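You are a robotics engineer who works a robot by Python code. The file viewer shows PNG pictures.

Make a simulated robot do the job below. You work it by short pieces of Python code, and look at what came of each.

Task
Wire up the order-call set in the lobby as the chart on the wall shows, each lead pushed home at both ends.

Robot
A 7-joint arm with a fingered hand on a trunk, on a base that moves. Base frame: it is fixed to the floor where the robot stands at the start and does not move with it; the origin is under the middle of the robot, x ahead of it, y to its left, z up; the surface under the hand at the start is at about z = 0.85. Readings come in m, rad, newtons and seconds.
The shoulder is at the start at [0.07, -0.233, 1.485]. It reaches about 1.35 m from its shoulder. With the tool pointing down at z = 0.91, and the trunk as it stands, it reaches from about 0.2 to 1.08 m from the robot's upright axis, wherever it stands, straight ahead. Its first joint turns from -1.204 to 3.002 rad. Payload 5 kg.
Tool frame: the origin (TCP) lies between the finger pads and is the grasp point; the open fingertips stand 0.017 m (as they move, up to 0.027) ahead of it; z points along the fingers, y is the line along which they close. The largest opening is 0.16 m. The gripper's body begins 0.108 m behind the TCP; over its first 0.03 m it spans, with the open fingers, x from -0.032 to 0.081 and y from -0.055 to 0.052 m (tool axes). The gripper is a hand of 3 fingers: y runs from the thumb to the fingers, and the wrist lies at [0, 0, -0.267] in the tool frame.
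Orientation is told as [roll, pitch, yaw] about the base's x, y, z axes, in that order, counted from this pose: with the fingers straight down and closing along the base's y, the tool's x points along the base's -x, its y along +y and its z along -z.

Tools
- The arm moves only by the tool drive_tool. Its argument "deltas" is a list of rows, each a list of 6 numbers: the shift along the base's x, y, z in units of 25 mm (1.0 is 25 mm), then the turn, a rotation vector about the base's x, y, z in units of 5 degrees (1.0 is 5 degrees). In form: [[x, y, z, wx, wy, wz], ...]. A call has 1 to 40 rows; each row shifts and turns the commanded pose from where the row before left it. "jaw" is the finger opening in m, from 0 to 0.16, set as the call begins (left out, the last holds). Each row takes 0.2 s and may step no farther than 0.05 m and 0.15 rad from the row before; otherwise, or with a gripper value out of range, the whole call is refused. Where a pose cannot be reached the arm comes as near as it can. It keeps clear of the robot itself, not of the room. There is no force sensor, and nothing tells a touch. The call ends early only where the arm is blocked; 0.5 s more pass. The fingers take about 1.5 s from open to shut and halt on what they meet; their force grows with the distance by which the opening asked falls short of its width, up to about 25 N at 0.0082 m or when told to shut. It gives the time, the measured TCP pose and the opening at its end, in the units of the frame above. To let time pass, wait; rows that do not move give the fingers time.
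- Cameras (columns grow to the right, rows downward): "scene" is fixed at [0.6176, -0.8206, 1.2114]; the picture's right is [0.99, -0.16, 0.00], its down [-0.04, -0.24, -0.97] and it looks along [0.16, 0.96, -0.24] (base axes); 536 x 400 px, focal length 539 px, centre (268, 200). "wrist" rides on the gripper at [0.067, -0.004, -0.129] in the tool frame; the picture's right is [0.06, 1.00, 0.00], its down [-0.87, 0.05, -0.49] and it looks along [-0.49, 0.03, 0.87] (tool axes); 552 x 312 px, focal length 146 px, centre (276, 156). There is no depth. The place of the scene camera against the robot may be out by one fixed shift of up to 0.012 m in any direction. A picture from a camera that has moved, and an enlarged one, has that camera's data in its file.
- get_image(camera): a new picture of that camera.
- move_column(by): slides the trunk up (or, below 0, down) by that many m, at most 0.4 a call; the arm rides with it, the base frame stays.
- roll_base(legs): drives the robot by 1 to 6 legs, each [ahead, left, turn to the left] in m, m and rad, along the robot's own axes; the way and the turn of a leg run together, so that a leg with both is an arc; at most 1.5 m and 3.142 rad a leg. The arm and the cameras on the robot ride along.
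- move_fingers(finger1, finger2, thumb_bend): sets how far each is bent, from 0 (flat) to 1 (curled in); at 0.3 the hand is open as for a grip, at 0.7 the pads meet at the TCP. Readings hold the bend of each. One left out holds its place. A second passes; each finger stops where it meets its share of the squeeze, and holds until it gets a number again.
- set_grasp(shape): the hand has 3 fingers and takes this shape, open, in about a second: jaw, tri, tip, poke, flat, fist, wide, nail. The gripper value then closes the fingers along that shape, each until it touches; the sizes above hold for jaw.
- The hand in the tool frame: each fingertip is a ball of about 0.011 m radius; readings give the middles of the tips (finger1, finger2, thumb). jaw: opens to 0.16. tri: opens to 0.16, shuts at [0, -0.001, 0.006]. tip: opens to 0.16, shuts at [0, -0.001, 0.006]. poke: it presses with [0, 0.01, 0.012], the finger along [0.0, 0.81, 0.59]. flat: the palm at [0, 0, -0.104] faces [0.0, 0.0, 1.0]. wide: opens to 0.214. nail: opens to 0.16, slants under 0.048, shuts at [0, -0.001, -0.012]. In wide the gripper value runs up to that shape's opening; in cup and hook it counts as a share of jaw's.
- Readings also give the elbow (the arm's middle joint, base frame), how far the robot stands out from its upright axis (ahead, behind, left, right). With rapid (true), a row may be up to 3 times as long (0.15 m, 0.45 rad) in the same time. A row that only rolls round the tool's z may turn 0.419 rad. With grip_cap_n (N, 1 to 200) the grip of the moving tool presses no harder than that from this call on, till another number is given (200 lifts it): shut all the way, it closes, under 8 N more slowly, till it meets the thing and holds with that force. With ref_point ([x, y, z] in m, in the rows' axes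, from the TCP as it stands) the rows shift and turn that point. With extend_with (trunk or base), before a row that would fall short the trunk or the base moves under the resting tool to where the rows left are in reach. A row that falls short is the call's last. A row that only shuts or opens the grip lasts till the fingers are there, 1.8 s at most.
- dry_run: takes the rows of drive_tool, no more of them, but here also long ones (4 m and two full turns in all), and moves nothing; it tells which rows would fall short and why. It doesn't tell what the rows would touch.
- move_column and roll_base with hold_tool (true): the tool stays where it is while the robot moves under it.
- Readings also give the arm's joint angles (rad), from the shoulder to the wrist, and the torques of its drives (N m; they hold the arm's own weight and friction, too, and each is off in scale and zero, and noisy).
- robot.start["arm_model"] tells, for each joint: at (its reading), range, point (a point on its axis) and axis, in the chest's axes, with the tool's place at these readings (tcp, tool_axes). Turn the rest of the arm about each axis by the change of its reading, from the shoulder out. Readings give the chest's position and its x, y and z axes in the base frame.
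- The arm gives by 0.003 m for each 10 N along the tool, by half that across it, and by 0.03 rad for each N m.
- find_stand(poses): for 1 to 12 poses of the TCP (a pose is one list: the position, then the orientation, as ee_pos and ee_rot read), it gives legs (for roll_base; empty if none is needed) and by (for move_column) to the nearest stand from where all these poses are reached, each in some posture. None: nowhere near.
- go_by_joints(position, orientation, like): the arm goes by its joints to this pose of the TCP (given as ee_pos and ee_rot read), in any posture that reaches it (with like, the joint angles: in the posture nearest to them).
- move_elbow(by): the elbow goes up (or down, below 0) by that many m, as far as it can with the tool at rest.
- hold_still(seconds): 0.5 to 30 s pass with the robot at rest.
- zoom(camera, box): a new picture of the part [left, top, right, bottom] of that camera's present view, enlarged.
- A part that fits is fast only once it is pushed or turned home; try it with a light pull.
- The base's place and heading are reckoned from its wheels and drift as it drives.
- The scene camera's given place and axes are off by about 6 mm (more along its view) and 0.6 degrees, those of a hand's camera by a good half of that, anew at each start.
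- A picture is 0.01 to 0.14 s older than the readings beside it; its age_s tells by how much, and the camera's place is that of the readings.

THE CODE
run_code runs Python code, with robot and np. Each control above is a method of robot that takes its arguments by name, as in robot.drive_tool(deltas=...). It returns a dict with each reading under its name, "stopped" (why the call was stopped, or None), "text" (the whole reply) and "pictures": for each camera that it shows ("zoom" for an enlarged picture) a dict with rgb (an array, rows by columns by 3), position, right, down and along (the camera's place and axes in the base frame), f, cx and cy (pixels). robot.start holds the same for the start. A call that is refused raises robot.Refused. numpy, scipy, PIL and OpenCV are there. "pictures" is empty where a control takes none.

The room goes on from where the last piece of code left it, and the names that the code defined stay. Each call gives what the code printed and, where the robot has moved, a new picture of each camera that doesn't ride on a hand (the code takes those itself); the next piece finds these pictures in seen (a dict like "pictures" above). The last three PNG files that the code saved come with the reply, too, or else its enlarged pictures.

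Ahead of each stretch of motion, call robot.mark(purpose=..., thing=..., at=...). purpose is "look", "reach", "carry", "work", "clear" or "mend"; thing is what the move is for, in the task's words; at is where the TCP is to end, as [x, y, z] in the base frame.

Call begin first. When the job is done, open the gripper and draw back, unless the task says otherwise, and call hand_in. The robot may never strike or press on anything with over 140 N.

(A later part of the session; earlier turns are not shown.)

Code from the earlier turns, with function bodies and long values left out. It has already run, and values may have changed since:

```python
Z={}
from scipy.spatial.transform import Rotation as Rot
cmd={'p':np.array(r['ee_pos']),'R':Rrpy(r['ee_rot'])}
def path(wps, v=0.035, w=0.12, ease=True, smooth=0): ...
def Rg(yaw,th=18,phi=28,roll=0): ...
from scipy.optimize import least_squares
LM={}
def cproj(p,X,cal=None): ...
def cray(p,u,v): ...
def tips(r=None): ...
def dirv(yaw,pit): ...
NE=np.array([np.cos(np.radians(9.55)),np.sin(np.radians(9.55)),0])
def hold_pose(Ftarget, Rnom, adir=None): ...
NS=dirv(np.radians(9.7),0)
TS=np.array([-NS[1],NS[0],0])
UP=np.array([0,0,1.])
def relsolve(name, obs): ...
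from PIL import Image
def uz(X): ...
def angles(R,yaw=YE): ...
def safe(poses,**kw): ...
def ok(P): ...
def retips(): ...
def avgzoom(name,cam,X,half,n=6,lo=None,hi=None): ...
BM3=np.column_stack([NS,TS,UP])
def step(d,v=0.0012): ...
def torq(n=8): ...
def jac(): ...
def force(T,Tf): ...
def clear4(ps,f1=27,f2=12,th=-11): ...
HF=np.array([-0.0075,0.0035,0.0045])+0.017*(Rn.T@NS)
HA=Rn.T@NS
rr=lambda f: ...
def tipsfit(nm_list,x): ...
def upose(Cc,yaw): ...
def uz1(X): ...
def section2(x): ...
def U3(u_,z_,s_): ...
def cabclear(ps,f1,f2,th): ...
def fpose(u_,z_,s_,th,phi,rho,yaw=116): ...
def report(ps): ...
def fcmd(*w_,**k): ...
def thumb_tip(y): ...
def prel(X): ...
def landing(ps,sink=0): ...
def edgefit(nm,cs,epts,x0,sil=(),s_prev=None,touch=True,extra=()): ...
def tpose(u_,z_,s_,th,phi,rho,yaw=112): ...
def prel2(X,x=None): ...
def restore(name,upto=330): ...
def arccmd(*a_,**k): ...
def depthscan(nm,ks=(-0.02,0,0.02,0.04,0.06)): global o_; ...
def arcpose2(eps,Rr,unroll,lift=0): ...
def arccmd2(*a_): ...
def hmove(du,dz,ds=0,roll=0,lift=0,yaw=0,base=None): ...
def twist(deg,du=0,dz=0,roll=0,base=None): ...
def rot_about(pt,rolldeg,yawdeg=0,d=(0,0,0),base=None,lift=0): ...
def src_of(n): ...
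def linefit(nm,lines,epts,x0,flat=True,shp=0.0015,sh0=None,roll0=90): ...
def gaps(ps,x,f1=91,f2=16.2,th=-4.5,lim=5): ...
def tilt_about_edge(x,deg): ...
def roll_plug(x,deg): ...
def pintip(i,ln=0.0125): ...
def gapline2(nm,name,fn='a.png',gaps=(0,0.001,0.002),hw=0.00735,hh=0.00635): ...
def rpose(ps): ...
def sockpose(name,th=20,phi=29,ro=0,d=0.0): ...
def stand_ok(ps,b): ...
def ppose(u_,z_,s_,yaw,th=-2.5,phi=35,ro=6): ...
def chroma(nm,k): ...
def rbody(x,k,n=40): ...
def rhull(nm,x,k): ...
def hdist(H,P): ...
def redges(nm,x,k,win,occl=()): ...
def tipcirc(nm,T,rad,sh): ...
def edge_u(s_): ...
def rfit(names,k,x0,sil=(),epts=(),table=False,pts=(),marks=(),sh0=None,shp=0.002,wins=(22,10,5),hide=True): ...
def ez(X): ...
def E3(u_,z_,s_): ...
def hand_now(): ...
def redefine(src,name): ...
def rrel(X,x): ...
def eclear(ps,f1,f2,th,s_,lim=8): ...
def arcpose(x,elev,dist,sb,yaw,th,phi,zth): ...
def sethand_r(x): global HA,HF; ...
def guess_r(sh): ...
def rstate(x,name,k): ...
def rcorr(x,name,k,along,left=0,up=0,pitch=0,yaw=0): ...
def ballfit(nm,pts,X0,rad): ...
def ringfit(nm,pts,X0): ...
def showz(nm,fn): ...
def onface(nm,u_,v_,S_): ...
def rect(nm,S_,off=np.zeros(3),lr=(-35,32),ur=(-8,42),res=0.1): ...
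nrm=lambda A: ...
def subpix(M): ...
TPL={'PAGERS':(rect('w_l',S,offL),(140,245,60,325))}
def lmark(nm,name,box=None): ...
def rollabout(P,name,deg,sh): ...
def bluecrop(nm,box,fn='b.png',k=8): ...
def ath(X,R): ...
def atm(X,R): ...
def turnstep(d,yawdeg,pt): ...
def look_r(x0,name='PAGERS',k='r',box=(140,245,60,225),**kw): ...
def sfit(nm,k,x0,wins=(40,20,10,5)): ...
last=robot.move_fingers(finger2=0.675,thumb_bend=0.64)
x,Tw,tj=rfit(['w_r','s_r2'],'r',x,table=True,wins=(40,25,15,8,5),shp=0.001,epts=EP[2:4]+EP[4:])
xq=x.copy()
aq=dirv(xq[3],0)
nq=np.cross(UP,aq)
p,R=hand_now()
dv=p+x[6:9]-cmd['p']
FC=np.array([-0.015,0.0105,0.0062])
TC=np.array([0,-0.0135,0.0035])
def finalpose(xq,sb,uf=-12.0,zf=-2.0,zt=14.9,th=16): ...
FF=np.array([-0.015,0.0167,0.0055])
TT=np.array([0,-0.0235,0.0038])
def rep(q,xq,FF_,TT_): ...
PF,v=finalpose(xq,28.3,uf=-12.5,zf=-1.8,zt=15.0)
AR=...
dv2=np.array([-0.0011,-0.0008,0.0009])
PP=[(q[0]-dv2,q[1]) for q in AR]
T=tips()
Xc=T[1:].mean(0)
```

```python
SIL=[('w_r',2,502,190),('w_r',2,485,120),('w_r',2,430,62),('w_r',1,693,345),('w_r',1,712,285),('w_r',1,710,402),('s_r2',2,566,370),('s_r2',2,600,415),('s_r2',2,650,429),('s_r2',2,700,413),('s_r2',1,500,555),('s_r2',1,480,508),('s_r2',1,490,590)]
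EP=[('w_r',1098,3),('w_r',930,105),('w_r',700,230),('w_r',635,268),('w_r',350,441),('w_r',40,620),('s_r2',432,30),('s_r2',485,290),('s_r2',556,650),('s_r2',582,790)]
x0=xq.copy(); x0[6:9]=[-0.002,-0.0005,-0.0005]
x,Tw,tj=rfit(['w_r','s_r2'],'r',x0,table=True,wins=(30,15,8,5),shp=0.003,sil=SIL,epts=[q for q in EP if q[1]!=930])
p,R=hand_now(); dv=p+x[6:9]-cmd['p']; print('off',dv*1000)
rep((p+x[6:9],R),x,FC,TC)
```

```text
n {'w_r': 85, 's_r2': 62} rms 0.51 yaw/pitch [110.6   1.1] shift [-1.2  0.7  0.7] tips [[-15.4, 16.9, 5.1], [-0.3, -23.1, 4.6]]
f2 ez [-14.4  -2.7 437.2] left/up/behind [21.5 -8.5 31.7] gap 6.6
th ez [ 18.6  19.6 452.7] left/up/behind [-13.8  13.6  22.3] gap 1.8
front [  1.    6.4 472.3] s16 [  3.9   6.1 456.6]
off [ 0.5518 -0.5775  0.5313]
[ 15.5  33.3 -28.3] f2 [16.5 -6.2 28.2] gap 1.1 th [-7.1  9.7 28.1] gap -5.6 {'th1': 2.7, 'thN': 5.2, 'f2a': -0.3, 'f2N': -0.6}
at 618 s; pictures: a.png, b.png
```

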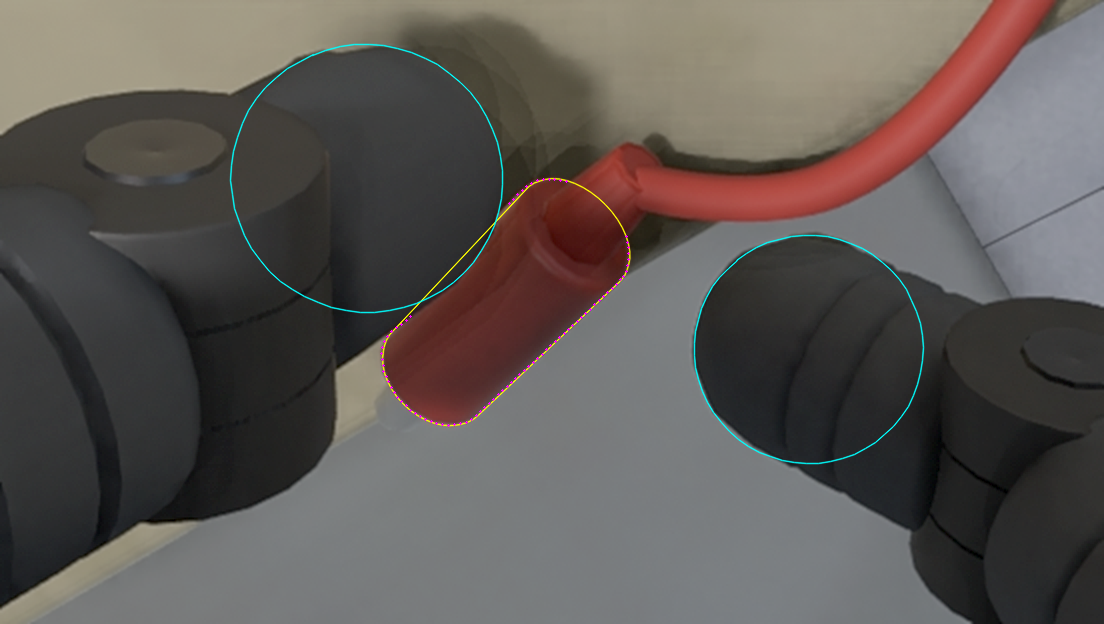

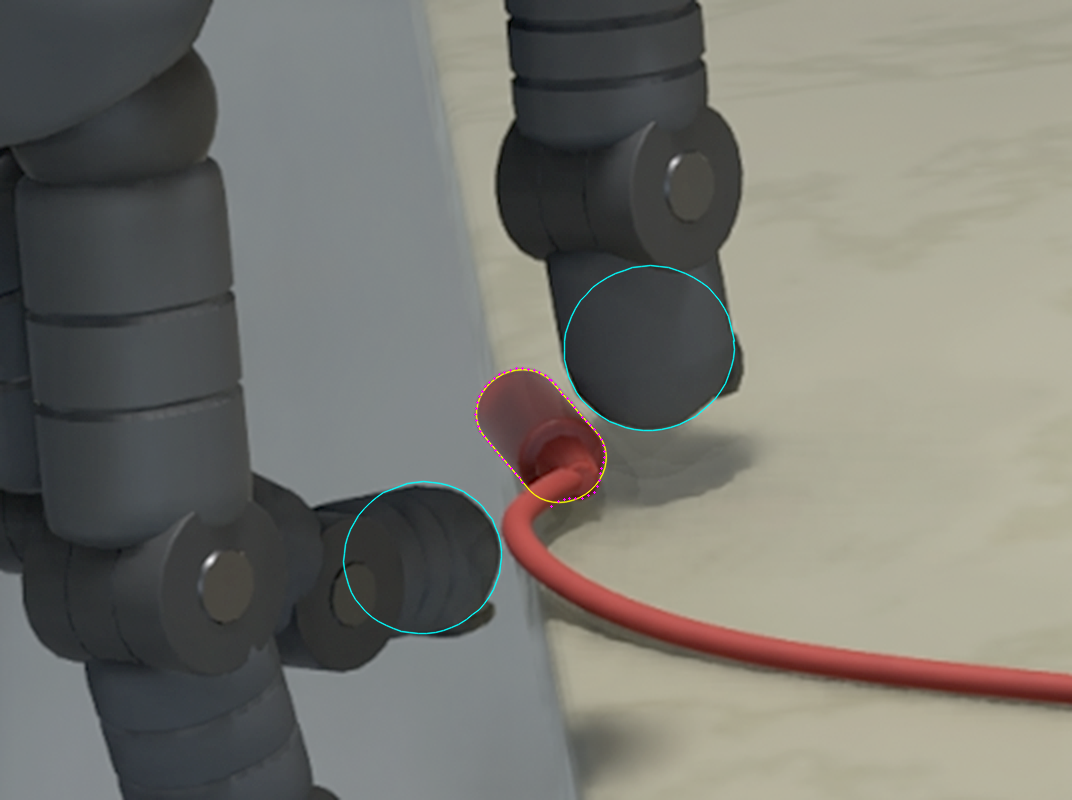

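```python
xq=x.copy(); xq[2]=0.8559; xq[4]=0
PF,v=finalpose(xq,28.6,uf=-12.4,zf=-2.2,zt=14.2); rep(PF,xq,FC,TC); rep(PF,xq,np.array([-0.015,0.0167,0.0055]),np.array([0,-0.0233,0.0044]))
dRm=R@cmd['R'].T; Pc_=(PF[0]-dv,dRm.T@PF[1])
robot.mark(purpose='reach',thing='red lead, second plug (at its rear rim)',at=[float(v) for v in Pc_[0]])
safe(path([Pc_],v=0.0015,w=0.03))
last=robot.move_fingers(finger2=0.70,thumb_bend=0.695); print(last['bend'],last['fingertips']); retips()
T=tips(); Xc=T[1:].mean(0)
avgzoom('w_r','wrist',Xc+aq*0.006,48,4); avgzoom('s_r2','scene',Xc,36,4)
```

```text
[ 16.   33.6 -29.6] f2 [18.9 -8.3 28.6] gap 4.1 th [-4.3  8.1 28.6] gap -8.4 {'th1': 1.3, 'thN': 4.2, 'f2a': 2.0, 'f2N': 0.7}
[ 16.   33.6 -29.6] f2 [ 23.3 -11.1  32.1] gap 9.3 th [-11.1  12.7  23.1] gap -0.7 {'f2a': 5.4, 'f2N': 4.6}
err mm [0.5 2.1 2. ] deg [ 0.23 -0.26  0.24]
[0.3, 0.7, 0.67] [[0.0152, 0.0905, 0.0054], [-0.0148, 0.0094, 0.0057], [-0.0003, -0.0153, 0.0029]]
tips [[15.6, 90.3, 6.1], [-14.8, 7.3, 4.7], [0.1, -17.7, 1.5]]
at 621 s; pictures: scene, w_r.png, s_r2.png
```

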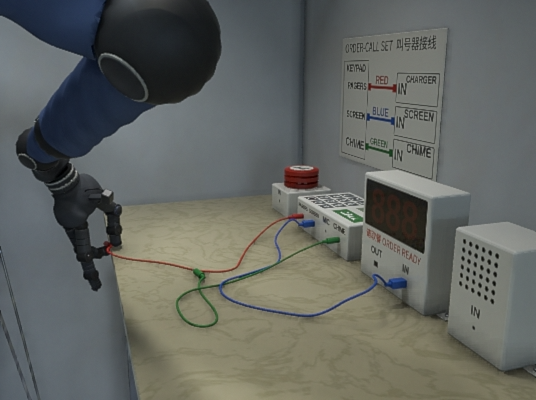

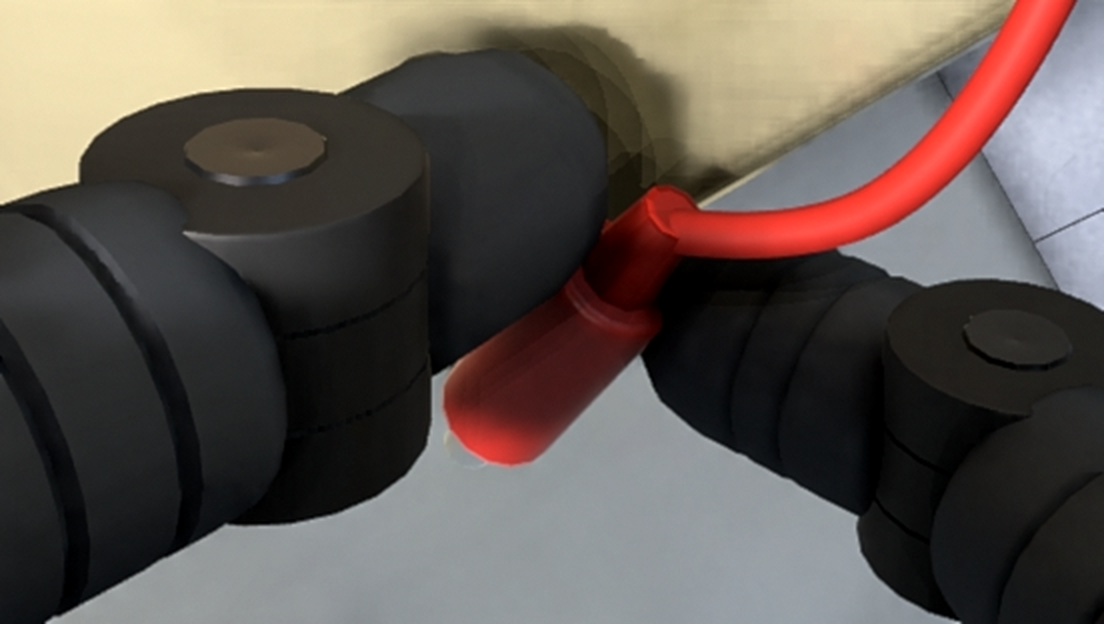

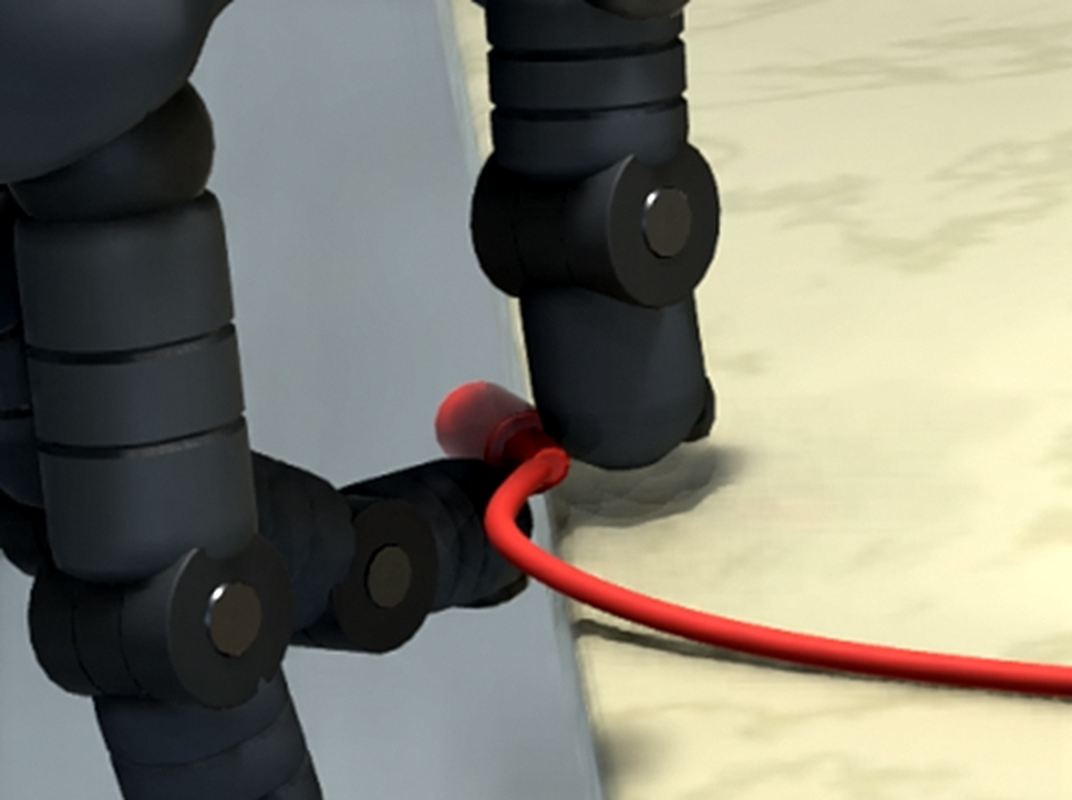

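```python
last=robot.hold_still(seconds=0.5); print(last['bend'],last['fingertips']); retips()
avgzoom('w_r','wrist',Xc+aq*0.006,48,4); avgzoom('s_r2','scene',Xc,36,4)
x0=x.copy(); x0[:3]+=nq*0.007; x0[3]=np.radians(114); x0[4]=np.radians(-6)
x,Tw,tj=rfit(['w_r','s_r2'],'r',x0,table=False,wins=(40,25,15,8,5),shp=0.0007)
```

```text
[0.3, 0.71, 0.65] [[0.0152, 0.0905, 0.0054], [-0.0148, 0.0072, 0.0052], [0.0006, -0.0169, 0.0017]]
tips [[15.6, 90.3, 6.1], [-14.8, 7.3, 4.7], [0.1, -17.7, 1.5]]
n {'w_r': 60, 's_r2': 38} rms 0.56 yaw/pitch [113.   -3.4] shift [-0.7  1.   1.5] tips [[-14.8, 7.3, 4.7], [0.1, -17.7, 1.5]]
f2 ez [-12.1   1.2 442.6] left/up/behind [ 9.5 -7.8 25.7] gap -4.2
th ez [ 11.   18.5 447.6] left/up/behind [-14.1   9.4  27.3] gap -0.6
front [ -8.7   7.4 470.2] s16 [ -5.1   8.4 454.7]
at 621 s; pictures: scene, s_r2.png, a.png, b.png
```

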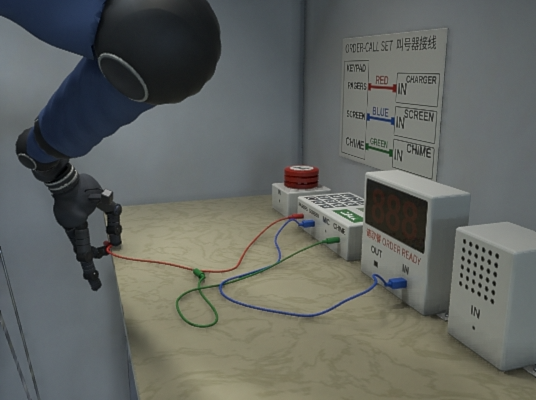

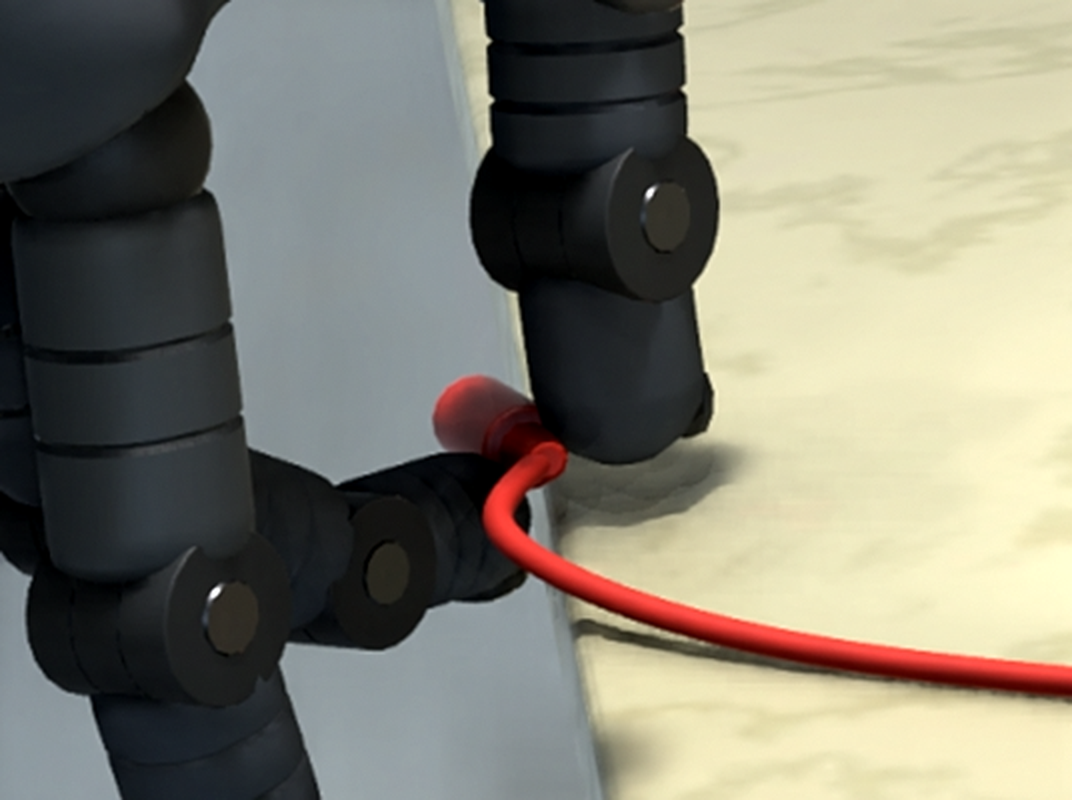

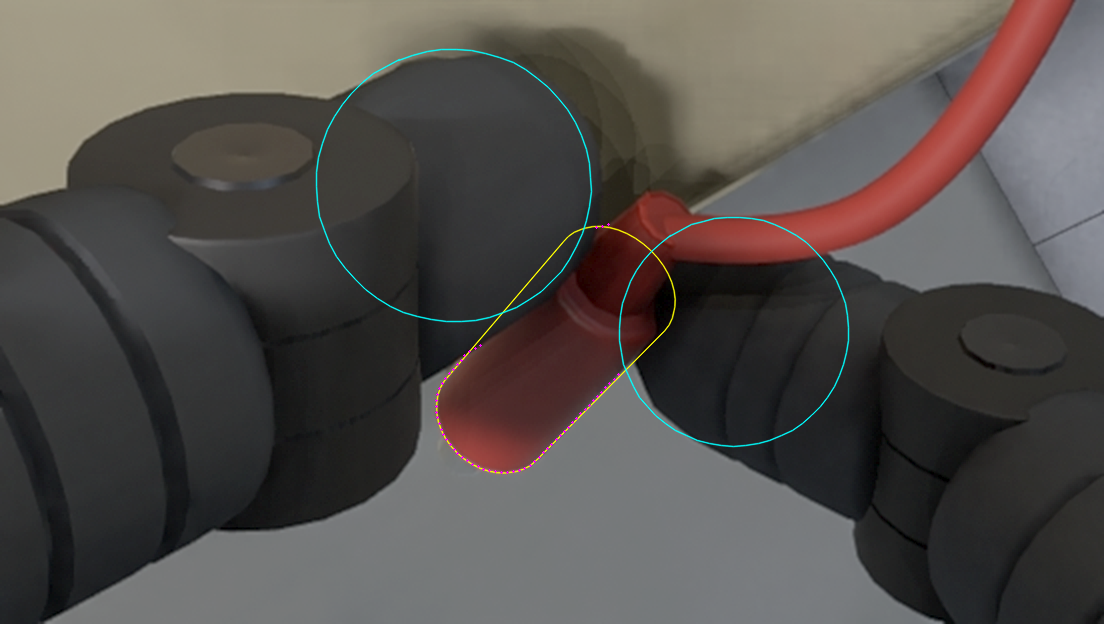

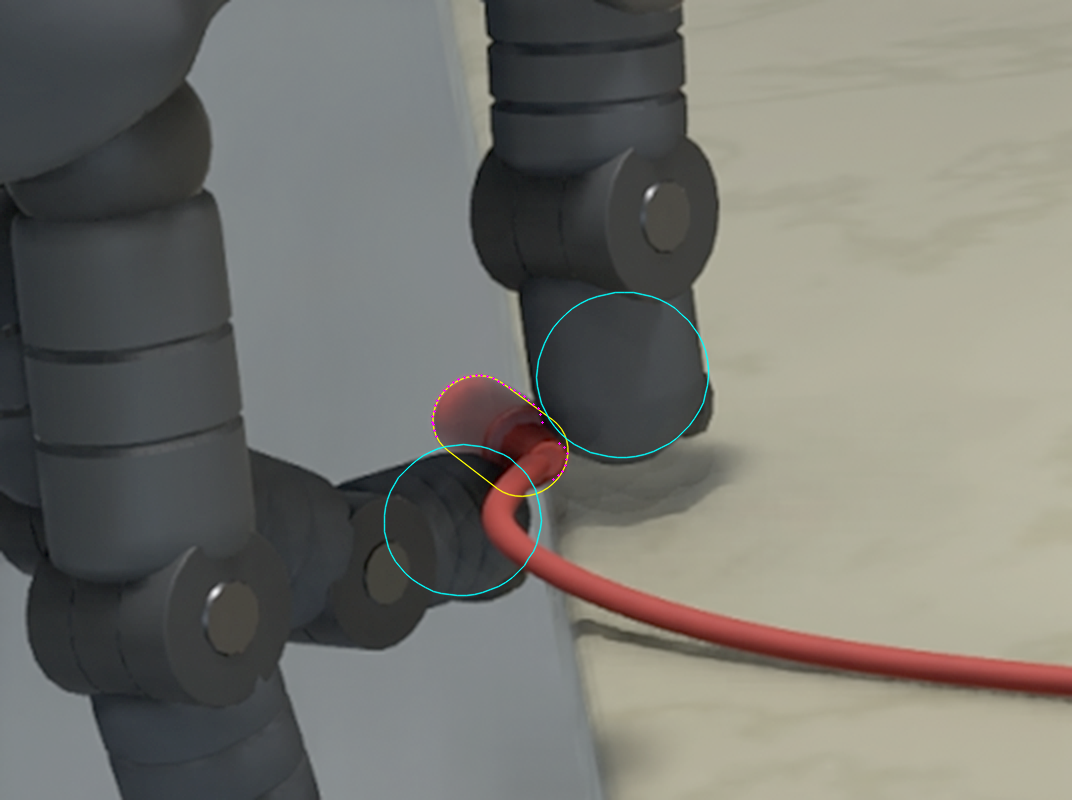

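```python
SIL=[('w_r',2,601,190),('w_r',2,584,120),('w_r',2,528,66),('w_r',2,570,282),('w_r',1,636,370),('w_r',1,652,402),('s_r2',2,533,395),('s_r2',2,565,447),('s_r2',2,620,463),('s_r2',2,672,448),('s_r2',1,530,520),('s_r2',1,470,453)]
EP=[('w_r',1000,33),('w_r',830,134),('w_r',700,208),('s_r2',455,30),('s_r2',505,290),('s_r2',582,660),('s_r2',606,790)]
x0=x.copy(); x0[4]=np.radians(-7)
x,Tw,tj=rfit(['w_r'],'r',x0,table=False,wins=(10,5),shp=0.002,sil=SIL,epts=EP,pts=[('w_r',-0.0353,666,218),('s_r2',-0.0353,548,462),('s_r2',0,476,420),('s_r2',0,476,420)])
```

```text
n {'w_r': 59} rms 0.60 yaw/pitch [113.5  -5.2] shift [-0.5  1.9  0.3] tips [[-15.1, 8.7, 3.4], [0.1, -16.5, 0.8]]
f2 ez [-13.2   0.4 442.3] left/up/behind [11.2 -8.9 25.1] gap -2.2
th ez [ 10.5  17.3 447.4] left/up/behind [-13.    7.9  27.5] gap -2.4
front [ -8.4   6.9 470.1] s16 [ -4.6   8.4 454.6]
at 621 s; pictures: a.png
```

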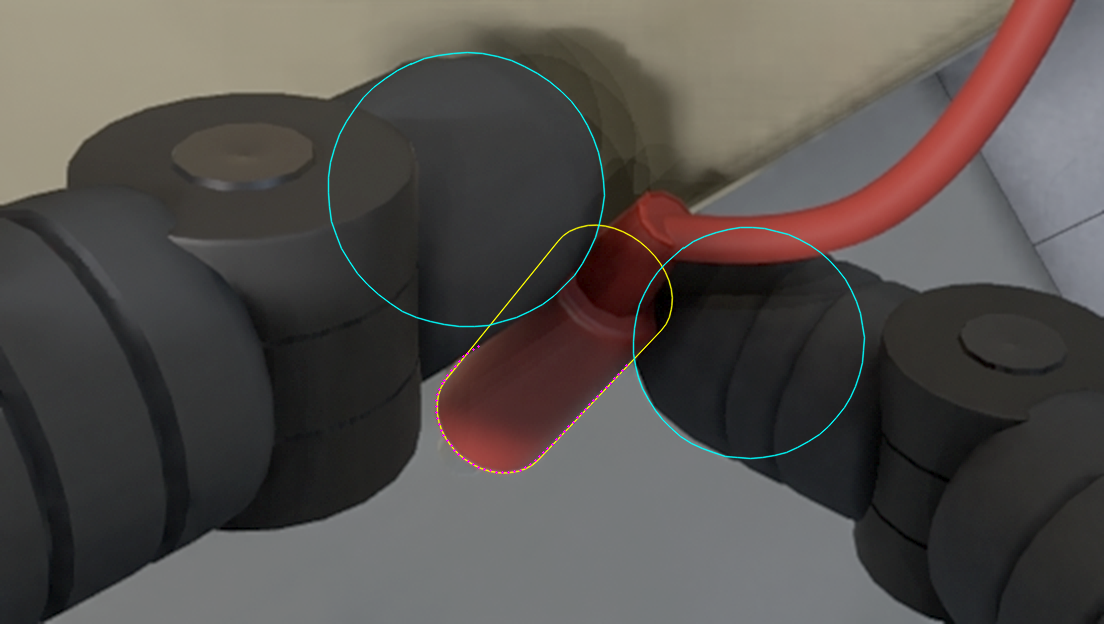

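```python
sethand_r(x); PCH=HF-HA*0.026; SC=LM['chgIN']
print(angles(cmd['R'],113.5))
Pp=hold_pose(SC-NS*0.0235+UP*0.0005,Rg(9.7,21,31,10)); Rpre=Pp[1]; print(angles(Rpre,9.7),clear4(Pp,90,8,-17))
PH=hold_pose(SC,Rg(9.7,21,31,10)); print(clear4(PH,90,8,-17))
Rr_=Rot.from_rotvec(UP*np.radians(-22)).as_matrix()@Rpre; PH2=(SC-NS*0.025-Rr_@PCH,Rr_); print(angles(Rr_,9.7),clear4(PH2,90,10,-17))
dvC=np.array([-0.002,-0.0025,0.001]); Ppre=(Pp[0]-dvC,Rpre)
X0=cmd['p']+cmd['R']@PCH
W=[(cmd['p']+UP*0.014-NE*0.001,cmd['R'].copy()),ath(X0+UP*0.06+NE*0.004+TS*0.012,Rg(108,18,33,-22)),ath([0.55,0.40,0.945],Rg(82,19,32,-8)),ath([0.70,0.465,0.945],Rg(34,20,31,6)),(Ppre[0]-NS*0.03+UP*0.022,Rpre),Ppre]
PP=path(W,v=0.022,w=0.10,smooth=1.0); print(len(PP),ok(PP+[(PH2[0]-dvC,Rr_)] if False else PP))
print([(clear4(q,90,8,-17)['top'][0],float(ez(q[0]+q[1]@np.array([0.0152,0.0905,0.0054]))[0])) for q in PP])
```

```text
HF [-29.9 -15.3  10. ] HA [-0.833 -0.444  0.33 ]
[ 14.4804  30.7451 -29.9791]
[19.292  28.0933  8.9986] {'top': (9.7, 'f1N')}
{'top': (9.2, 'f1N')}
[21.2002  4.7116  0.8059] {'top': (9.2, 'f1N')}
27 OK
[(-51.4, -35.5), (-36.6, -36.1), (-13.8, -38.3), (3.0, -35.9), (12.1, -29.8), (17.6, -20.4), (23.5, -10.5), (29.6, -0.4), (36.0, 10.3), (42.1, 21.7), (45.4, 34.2), (46.7, 48.1), (48.1, 62.9), (49.8, 78.6), (51.6, 95.1), (53.7, 112.4), (55.9, 130.6), (58.3, 149.6), (59.9, 169.6), (57.6, 191.0), (51.6, 213.8), (45.2, 237.4), (38.8, 261.5), (31.5, 286.2), (21.2, 305.7), (12.9, 317.4), (8.7, 323.1)]
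at 621 s; pictures: scene
```

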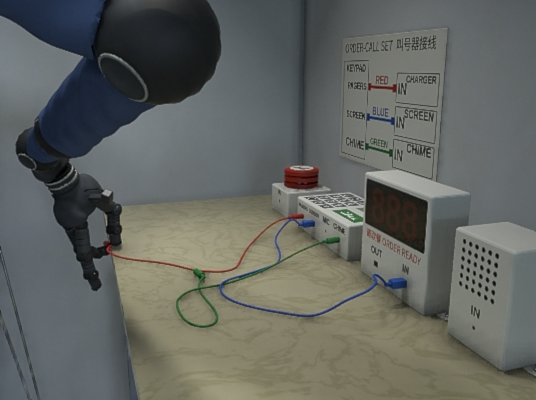

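```python
robot.mark(purpose='carry',thing='red lead plug to charger IN',at=[float(v) for v in Ppre[0]])
safe(PP); print(last['bend'],last['fingertips'],last['joint angles']); retips()
T=tips(); Xc=T[1:].mean(0)+NS*0.018
avgzoom('w_r','wrist',Xc,50,5); avgzoom('s_p','scene',SC-NS*0.03,22,8)
```

```text
err mm [ 1.7 -0.1  1.6] deg [-0.36  0.01  0.06]
[0.3, 0.71, 0.65] [[0.0152, 0.0905, 0.0054], [-0.0148, 0.0072, 0.0052], [0.0006, -0.0169, 0.0017]] [1.255, 0.01, -1.717, 1.473, -1.115, -0.576, 0.705]
tips [[14.6, 90.4, 5.5], [-15.8, 7.6, 4.1], [-0.9, -17.5, 0.8]]
at 627 s; pictures: scene, w_r.png, s_p.png
```

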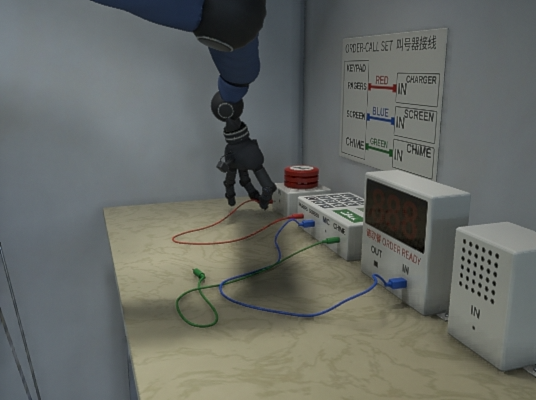

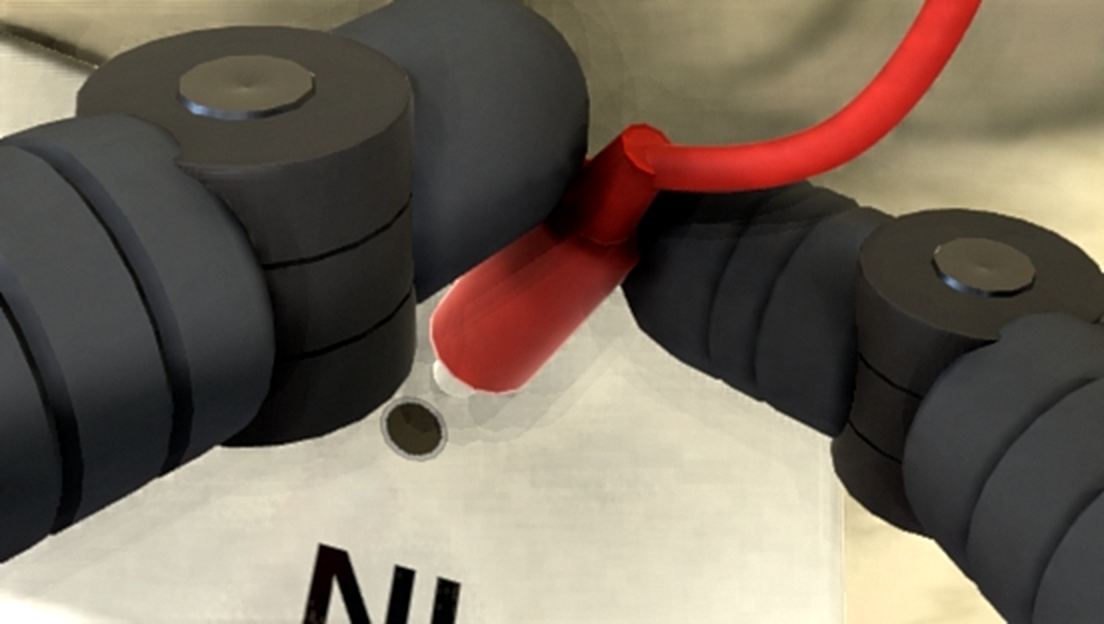

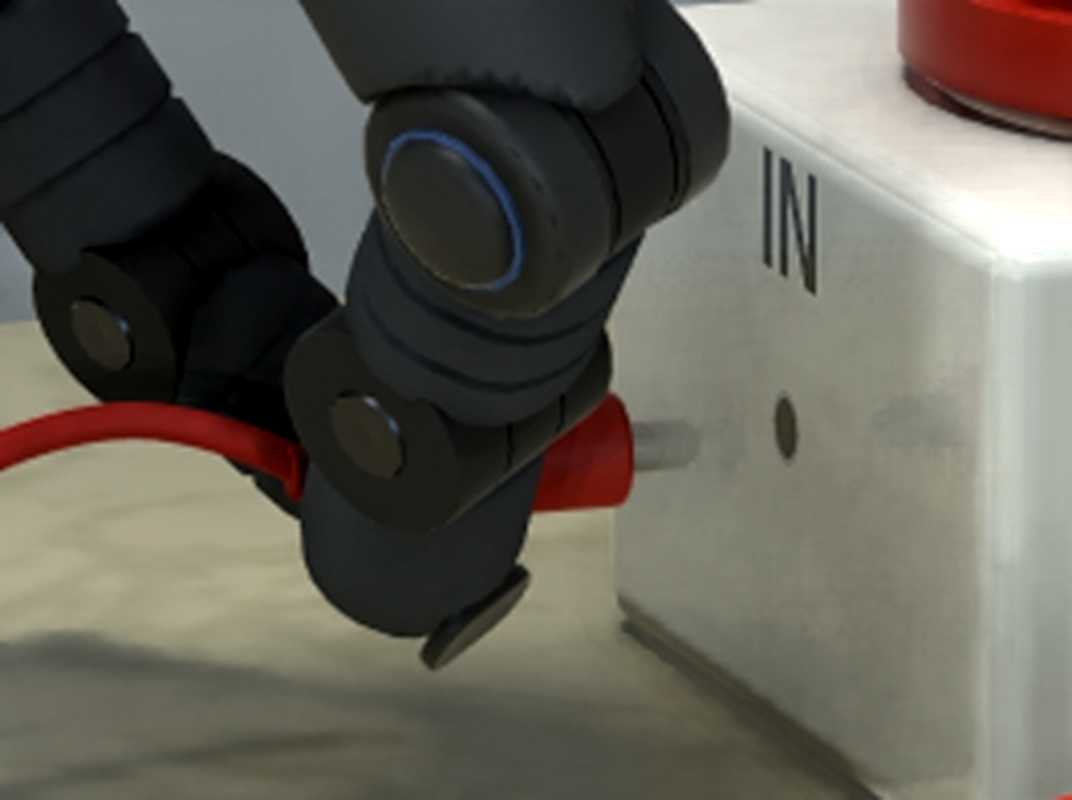

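```python
S=LM['chgIN']; print(cproj(Z['s_p'],S))
o0,D=cray(Z['s_p'],786,429); Sn=o0+D*((S-o0)@D); print((Sn-S)@BM3*1000); LM['chgIN']=Sn; S=Sn
mk=('w_r',S,414,428.5)
x0=guess_r(np.array([-0.002,-0.002,0]))
bw=ballfit('w_r',[(433,370),(436,381),(445,391),(460,397)],x0[:3]+dirv(x0[3],x0[4])*0.00675-x0[6:9],0.00275); print(bw)
rel=relsolve('chgIN',[('w_r',(414,428.5),bw),('s_p',(786,429),(675,445))])
SIL=[('w_r',2,589,115),('w_r',2,573,50),('w_r',2,560,198),('w_r',1,622,288),('w_r',1,640,328),('s_p',2,302,545),('s_p',2,335,607),('s_p',2,410,637)]
x,Tw,tj=rfit(['w_r','s_p'],'r',x0,table=False,wins=(30,15,8,5),shp=0.003,sil=SIL,marks=[mk]*4,pts=[('s_p',0.00675,675,445),('w_r',0.00675,bw[0],bw[1]),('w_r',-0.0353,648,150),('s_p',-0.0353,296,470)])
rstate(x,'chgIN','r'); print(((Tw-S)@BM3*1000).round(1))
offI=onface('w_r',414,428.5,S)-S; avgzoom('w_l','wrist',S+UP*0.018,42,4); TPL['chgIN']=(rect('w_l',S,offI),(90,260,240,400)); Image.fromarray(nrm(TPL['chgIN'][0])).save('c.png')
```

```text
[786.1244 428.5156]
[-0.0164 -0.0072 -0.0499]
ball res [ 0.6 -0.2 -0.8  0.7 -0. ]
[459.991  370.0085]
along,left,up mm [-12.53  -0.13  -0.69] res px [-0.  0. -0.  0.]
n {'w_r': 57, 's_p': 37} rms 0.53 yaw/pitch [10.3 -0.8] shift [-1.2 -0.8  0.1] tips [[-15.8, 8.2, 4.1], [0.0, -16.9, 0.8]]
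f2 ez [386.   34.6 610.5] left/up/behind [14.4 -0.6 24.7] gap -2.1
th ez [382.7  32.5 580.8] left/up/behind [-15.2  -2.7  28. ] gap -2.2
front [410.8  34.9 596.3] s16 [394.8  35.1 596.1]
tip rel [-9.6  -0.15 -0.71] front [-19.09  -0.24  -0.58] yaw err 0.6 pitch -0.8
[[-43.9  13.9  -0.9]
 [-47.  -15.7  -2.9]]
at 627 s; pictures: b.png, w_l.png, c.png
```

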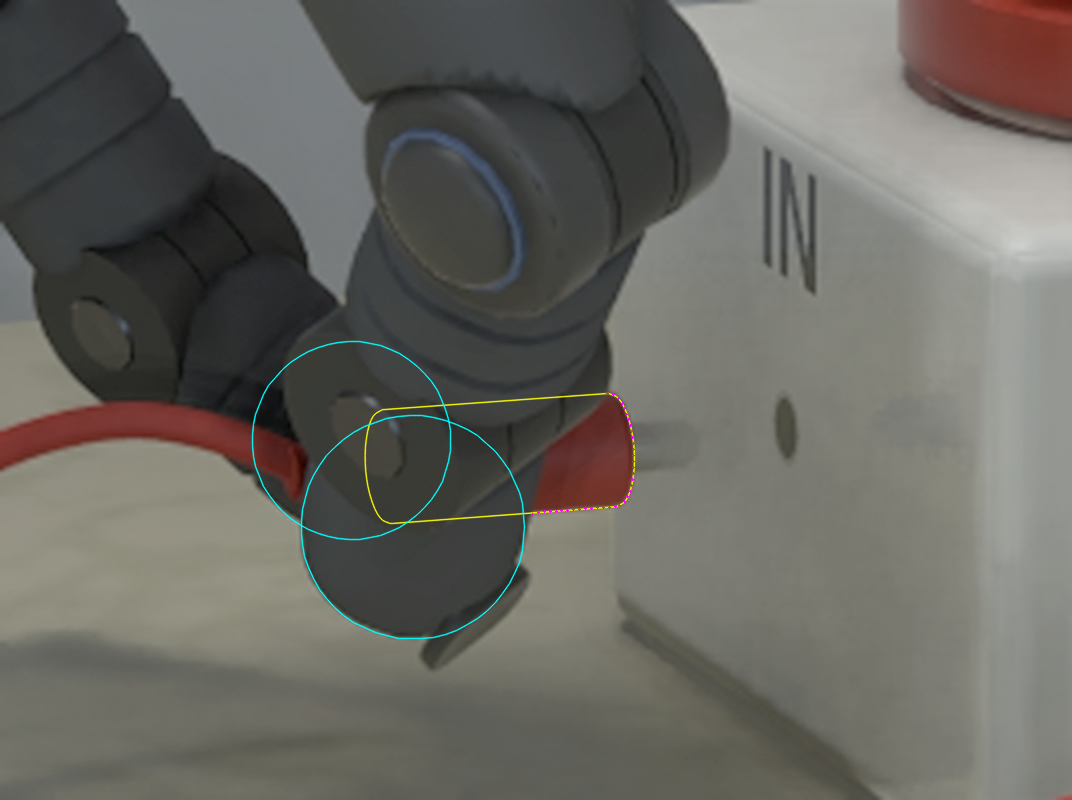

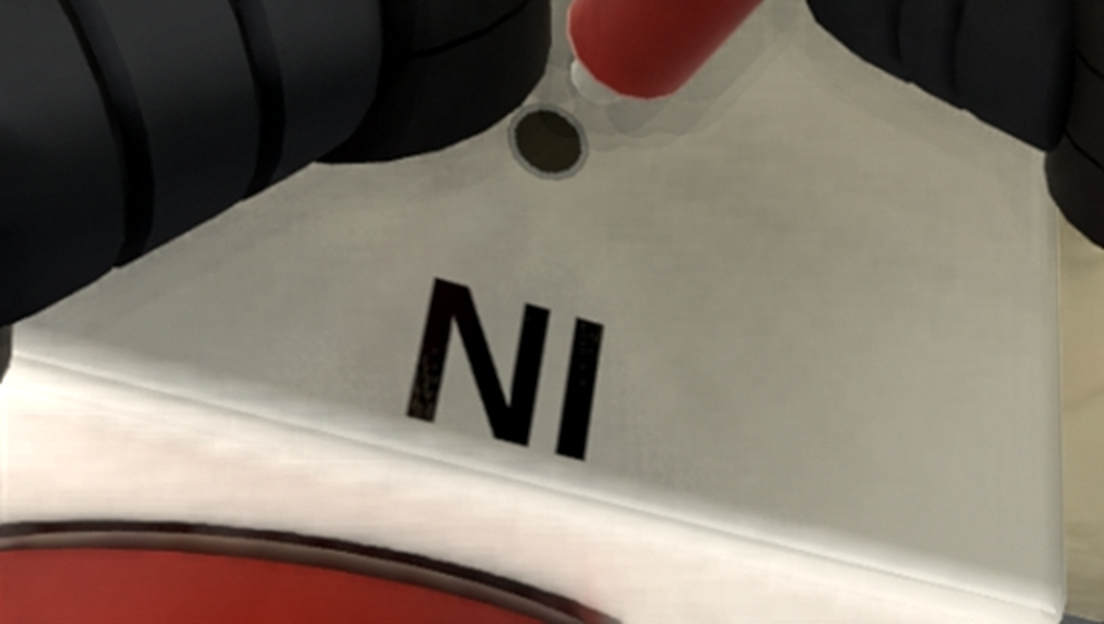

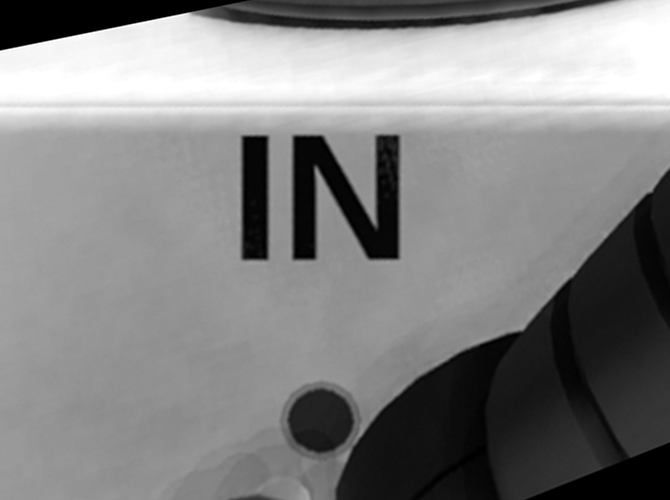

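```python
TPL['chgIN']=(TPL['chgIN'][0],(128,275,225,415)); sethand_r(x); shift_r=x[6:9].copy()
PP=[step((2,0.05,0.4)),step((5.5,0.1,0.7)),step((9,0.1,0.7)),step((11.5,0.1,0.7)),step((12.8,0.1,0.7))]
robot.mark(purpose='work',thing='red plug into charger IN',at=[float(v) for v in step((22,0,0.7))[0]])
Tfree=torq()
safe(PP); print(last['bend'],last['fingertips']); retips(); J=jac(); print(force(torq(),Tfree))
x=look_r(guess_r(shift_r),'chgIN',box=TPL['chgIN'][1])
```

```text
HF [-30.6 -15.6  10. ] HA [-0.832 -0.436  0.343]
err mm [ 0.2 -0.8  1.1] deg [-0.37 -0.14 -0.03]
[0.3, 0.71, 0.65] [[0.0152, 0.0905, 0.0054], [-0.0148, 0.0072, 0.0052], [0.0006, -0.0169, 0.0017]]
tips [[14.6, 90.3, 5.4], [-15.8, 7.5, 4.0], [-0.9, -17.5, 0.9]]
(array([2.4, 0.8, 2.7]), array([1. , 0.9, 1.7]))
mark off [-0.    0.75  0.73] q 0.99
n {'w_r': 60, 's_p': 42} rms 0.25 yaw/pitch [10.6 -0.3] shift [ 0.2 -0.7 -0.7] tips [[-15.8, 7.5, 4.0], [-0.9, -17.5, 0.9]]
f2 ez [398.7  35.1 609.4] left/up/behind [13.3 -0.4 23.8] gap -3.1
th ez [396.1  33.1 580.2] left/up/behind [-15.7  -2.4  26.6] gap -1.7
front [422.6  35.4 596.5] s16 [406.6  35.5 596.2]
tip rel [ 2.18 -0.   -0.16] front [-7.32 -0.15 -0.11] yaw err 0.9 pitch -0.3
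[[-31.3  12.8  -0.4]
 [-33.7 -16.3  -2.4]]
at 629 s; pictures: scene, w_r.png, a.png, b.png
```

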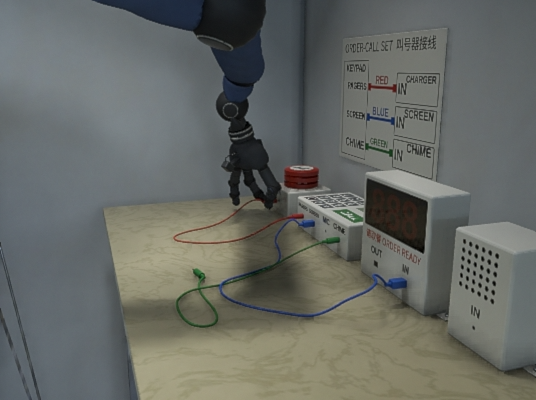

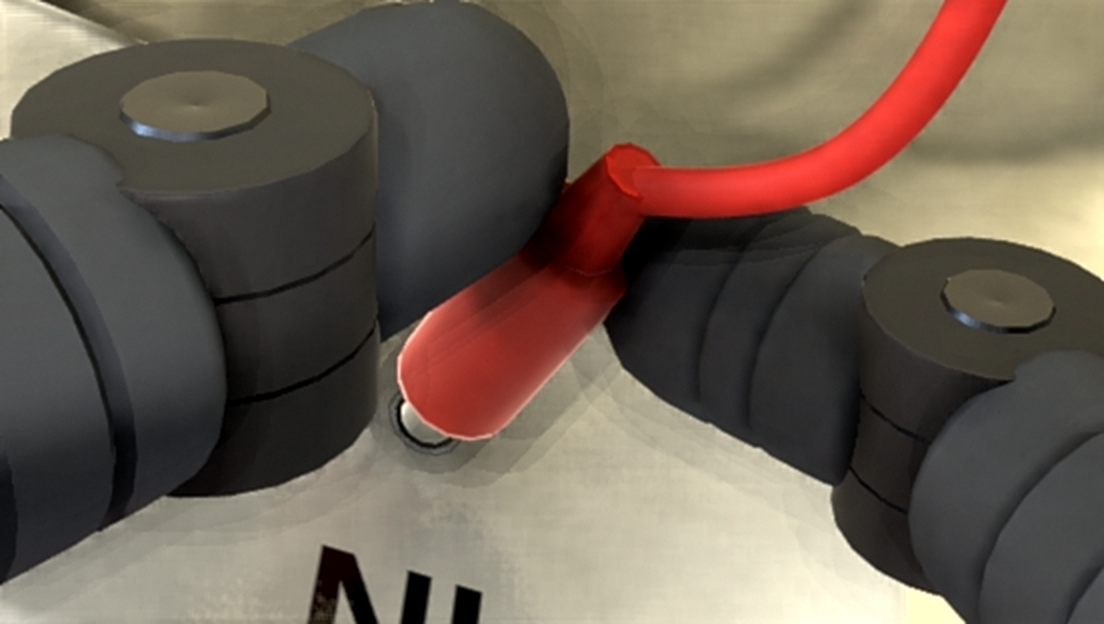

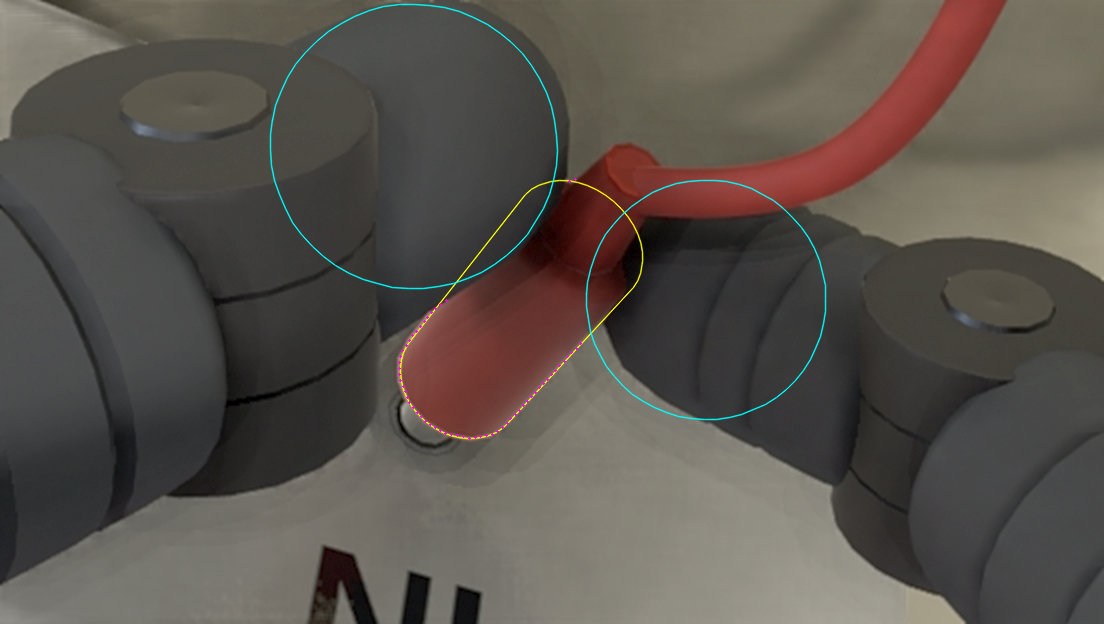

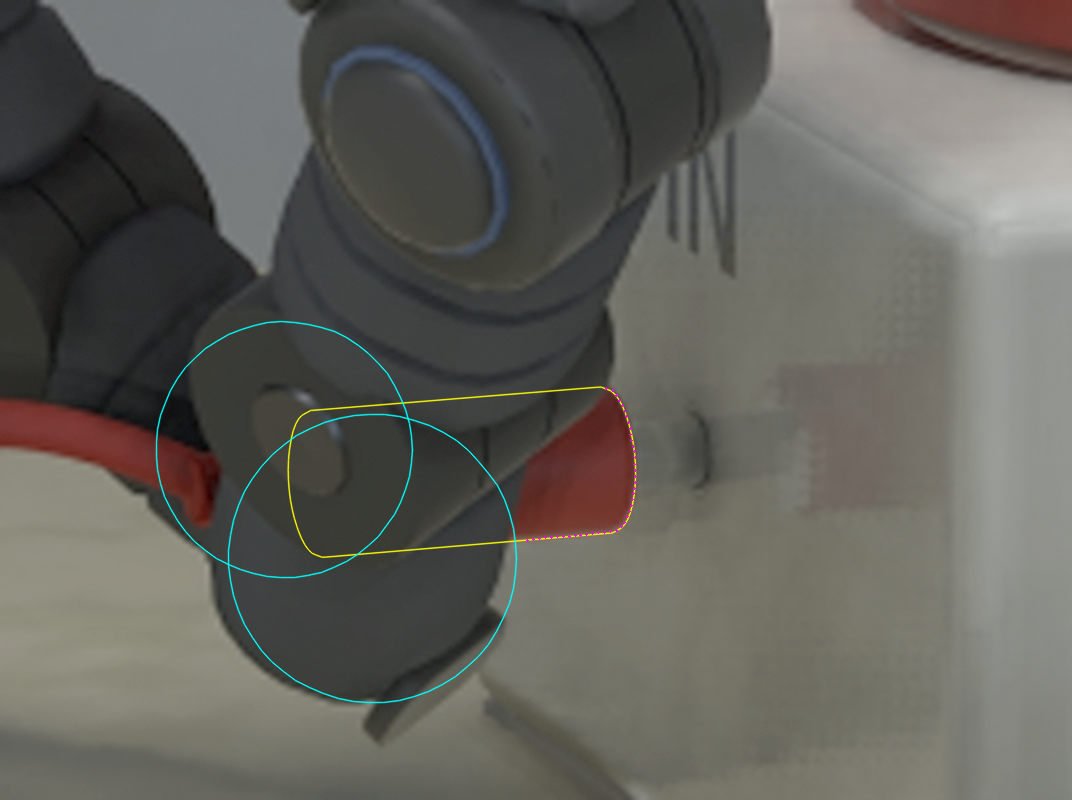

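```python
PCH=np.array([-0.0079,-0.0045,0.0022])
PP=[step((1.2,0,0.1))]+[turnstep((1.2+0.6*f,0,0.1),-11*f,PCH) for f in (0.15,0.4,0.7,0.9,1.0)]
safe(PP); print(last['bend'],last['fingertips']); retips(); J=jac(); print(force(torq(),Tfree))
x0=x.copy(); x0[:3]+=NS*0.001
x=look_r(x0,'chgIN',box=TPL['chgIN'][1])
```

```text
err mm [-0.5  0.2  0.4] deg [-0.22 -0.05  0.2 ]
[0.3, 0.71, 0.65] [[0.0152, 0.0905, 0.0054], [-0.0148, 0.0072, 0.0052], [0.0006, -0.0169, 0.0017]]
tips [[14.4, 90.5, 5.5], [-16.1, 7.5, 4.1], [-1.2, -17.5, 0.9]]
(array([ 2.2, -1.1,  3. ]), array([1.1, 0.8, 1.7]))
mark off [0.   1.77 0.92] q 0.96
n {'w_r': 58, 's_p': 55} rms 0.32 yaw/pitch [10.2 -0.1] shift [ 1.8 -1.2 -1.9] tips [[-16.1, 7.5, 4.1], [-1.2, -17.5, 0.9]]
f2 ez [403.5  34.2 609.9] left/up/behind [13.6 -1.3 20.1] gap -2.9
th ez [395.5  32.2 581.6] left/up/behind [-14.6  -3.3  28.1] gap -2.7
front [423.7  35.5 596.5] s16 [407.7  35.5 596.3]
tip rel [ 3.25 -0.03 -0.01] front [-6.25 -0.11  0.01] yaw err 0.5 pitch -0.1
[[-26.5  13.3  -1.3]
 [-34.3 -14.9  -3.2]]
at 630 s; pictures: scene, w_r.png, a.png, b.png
```

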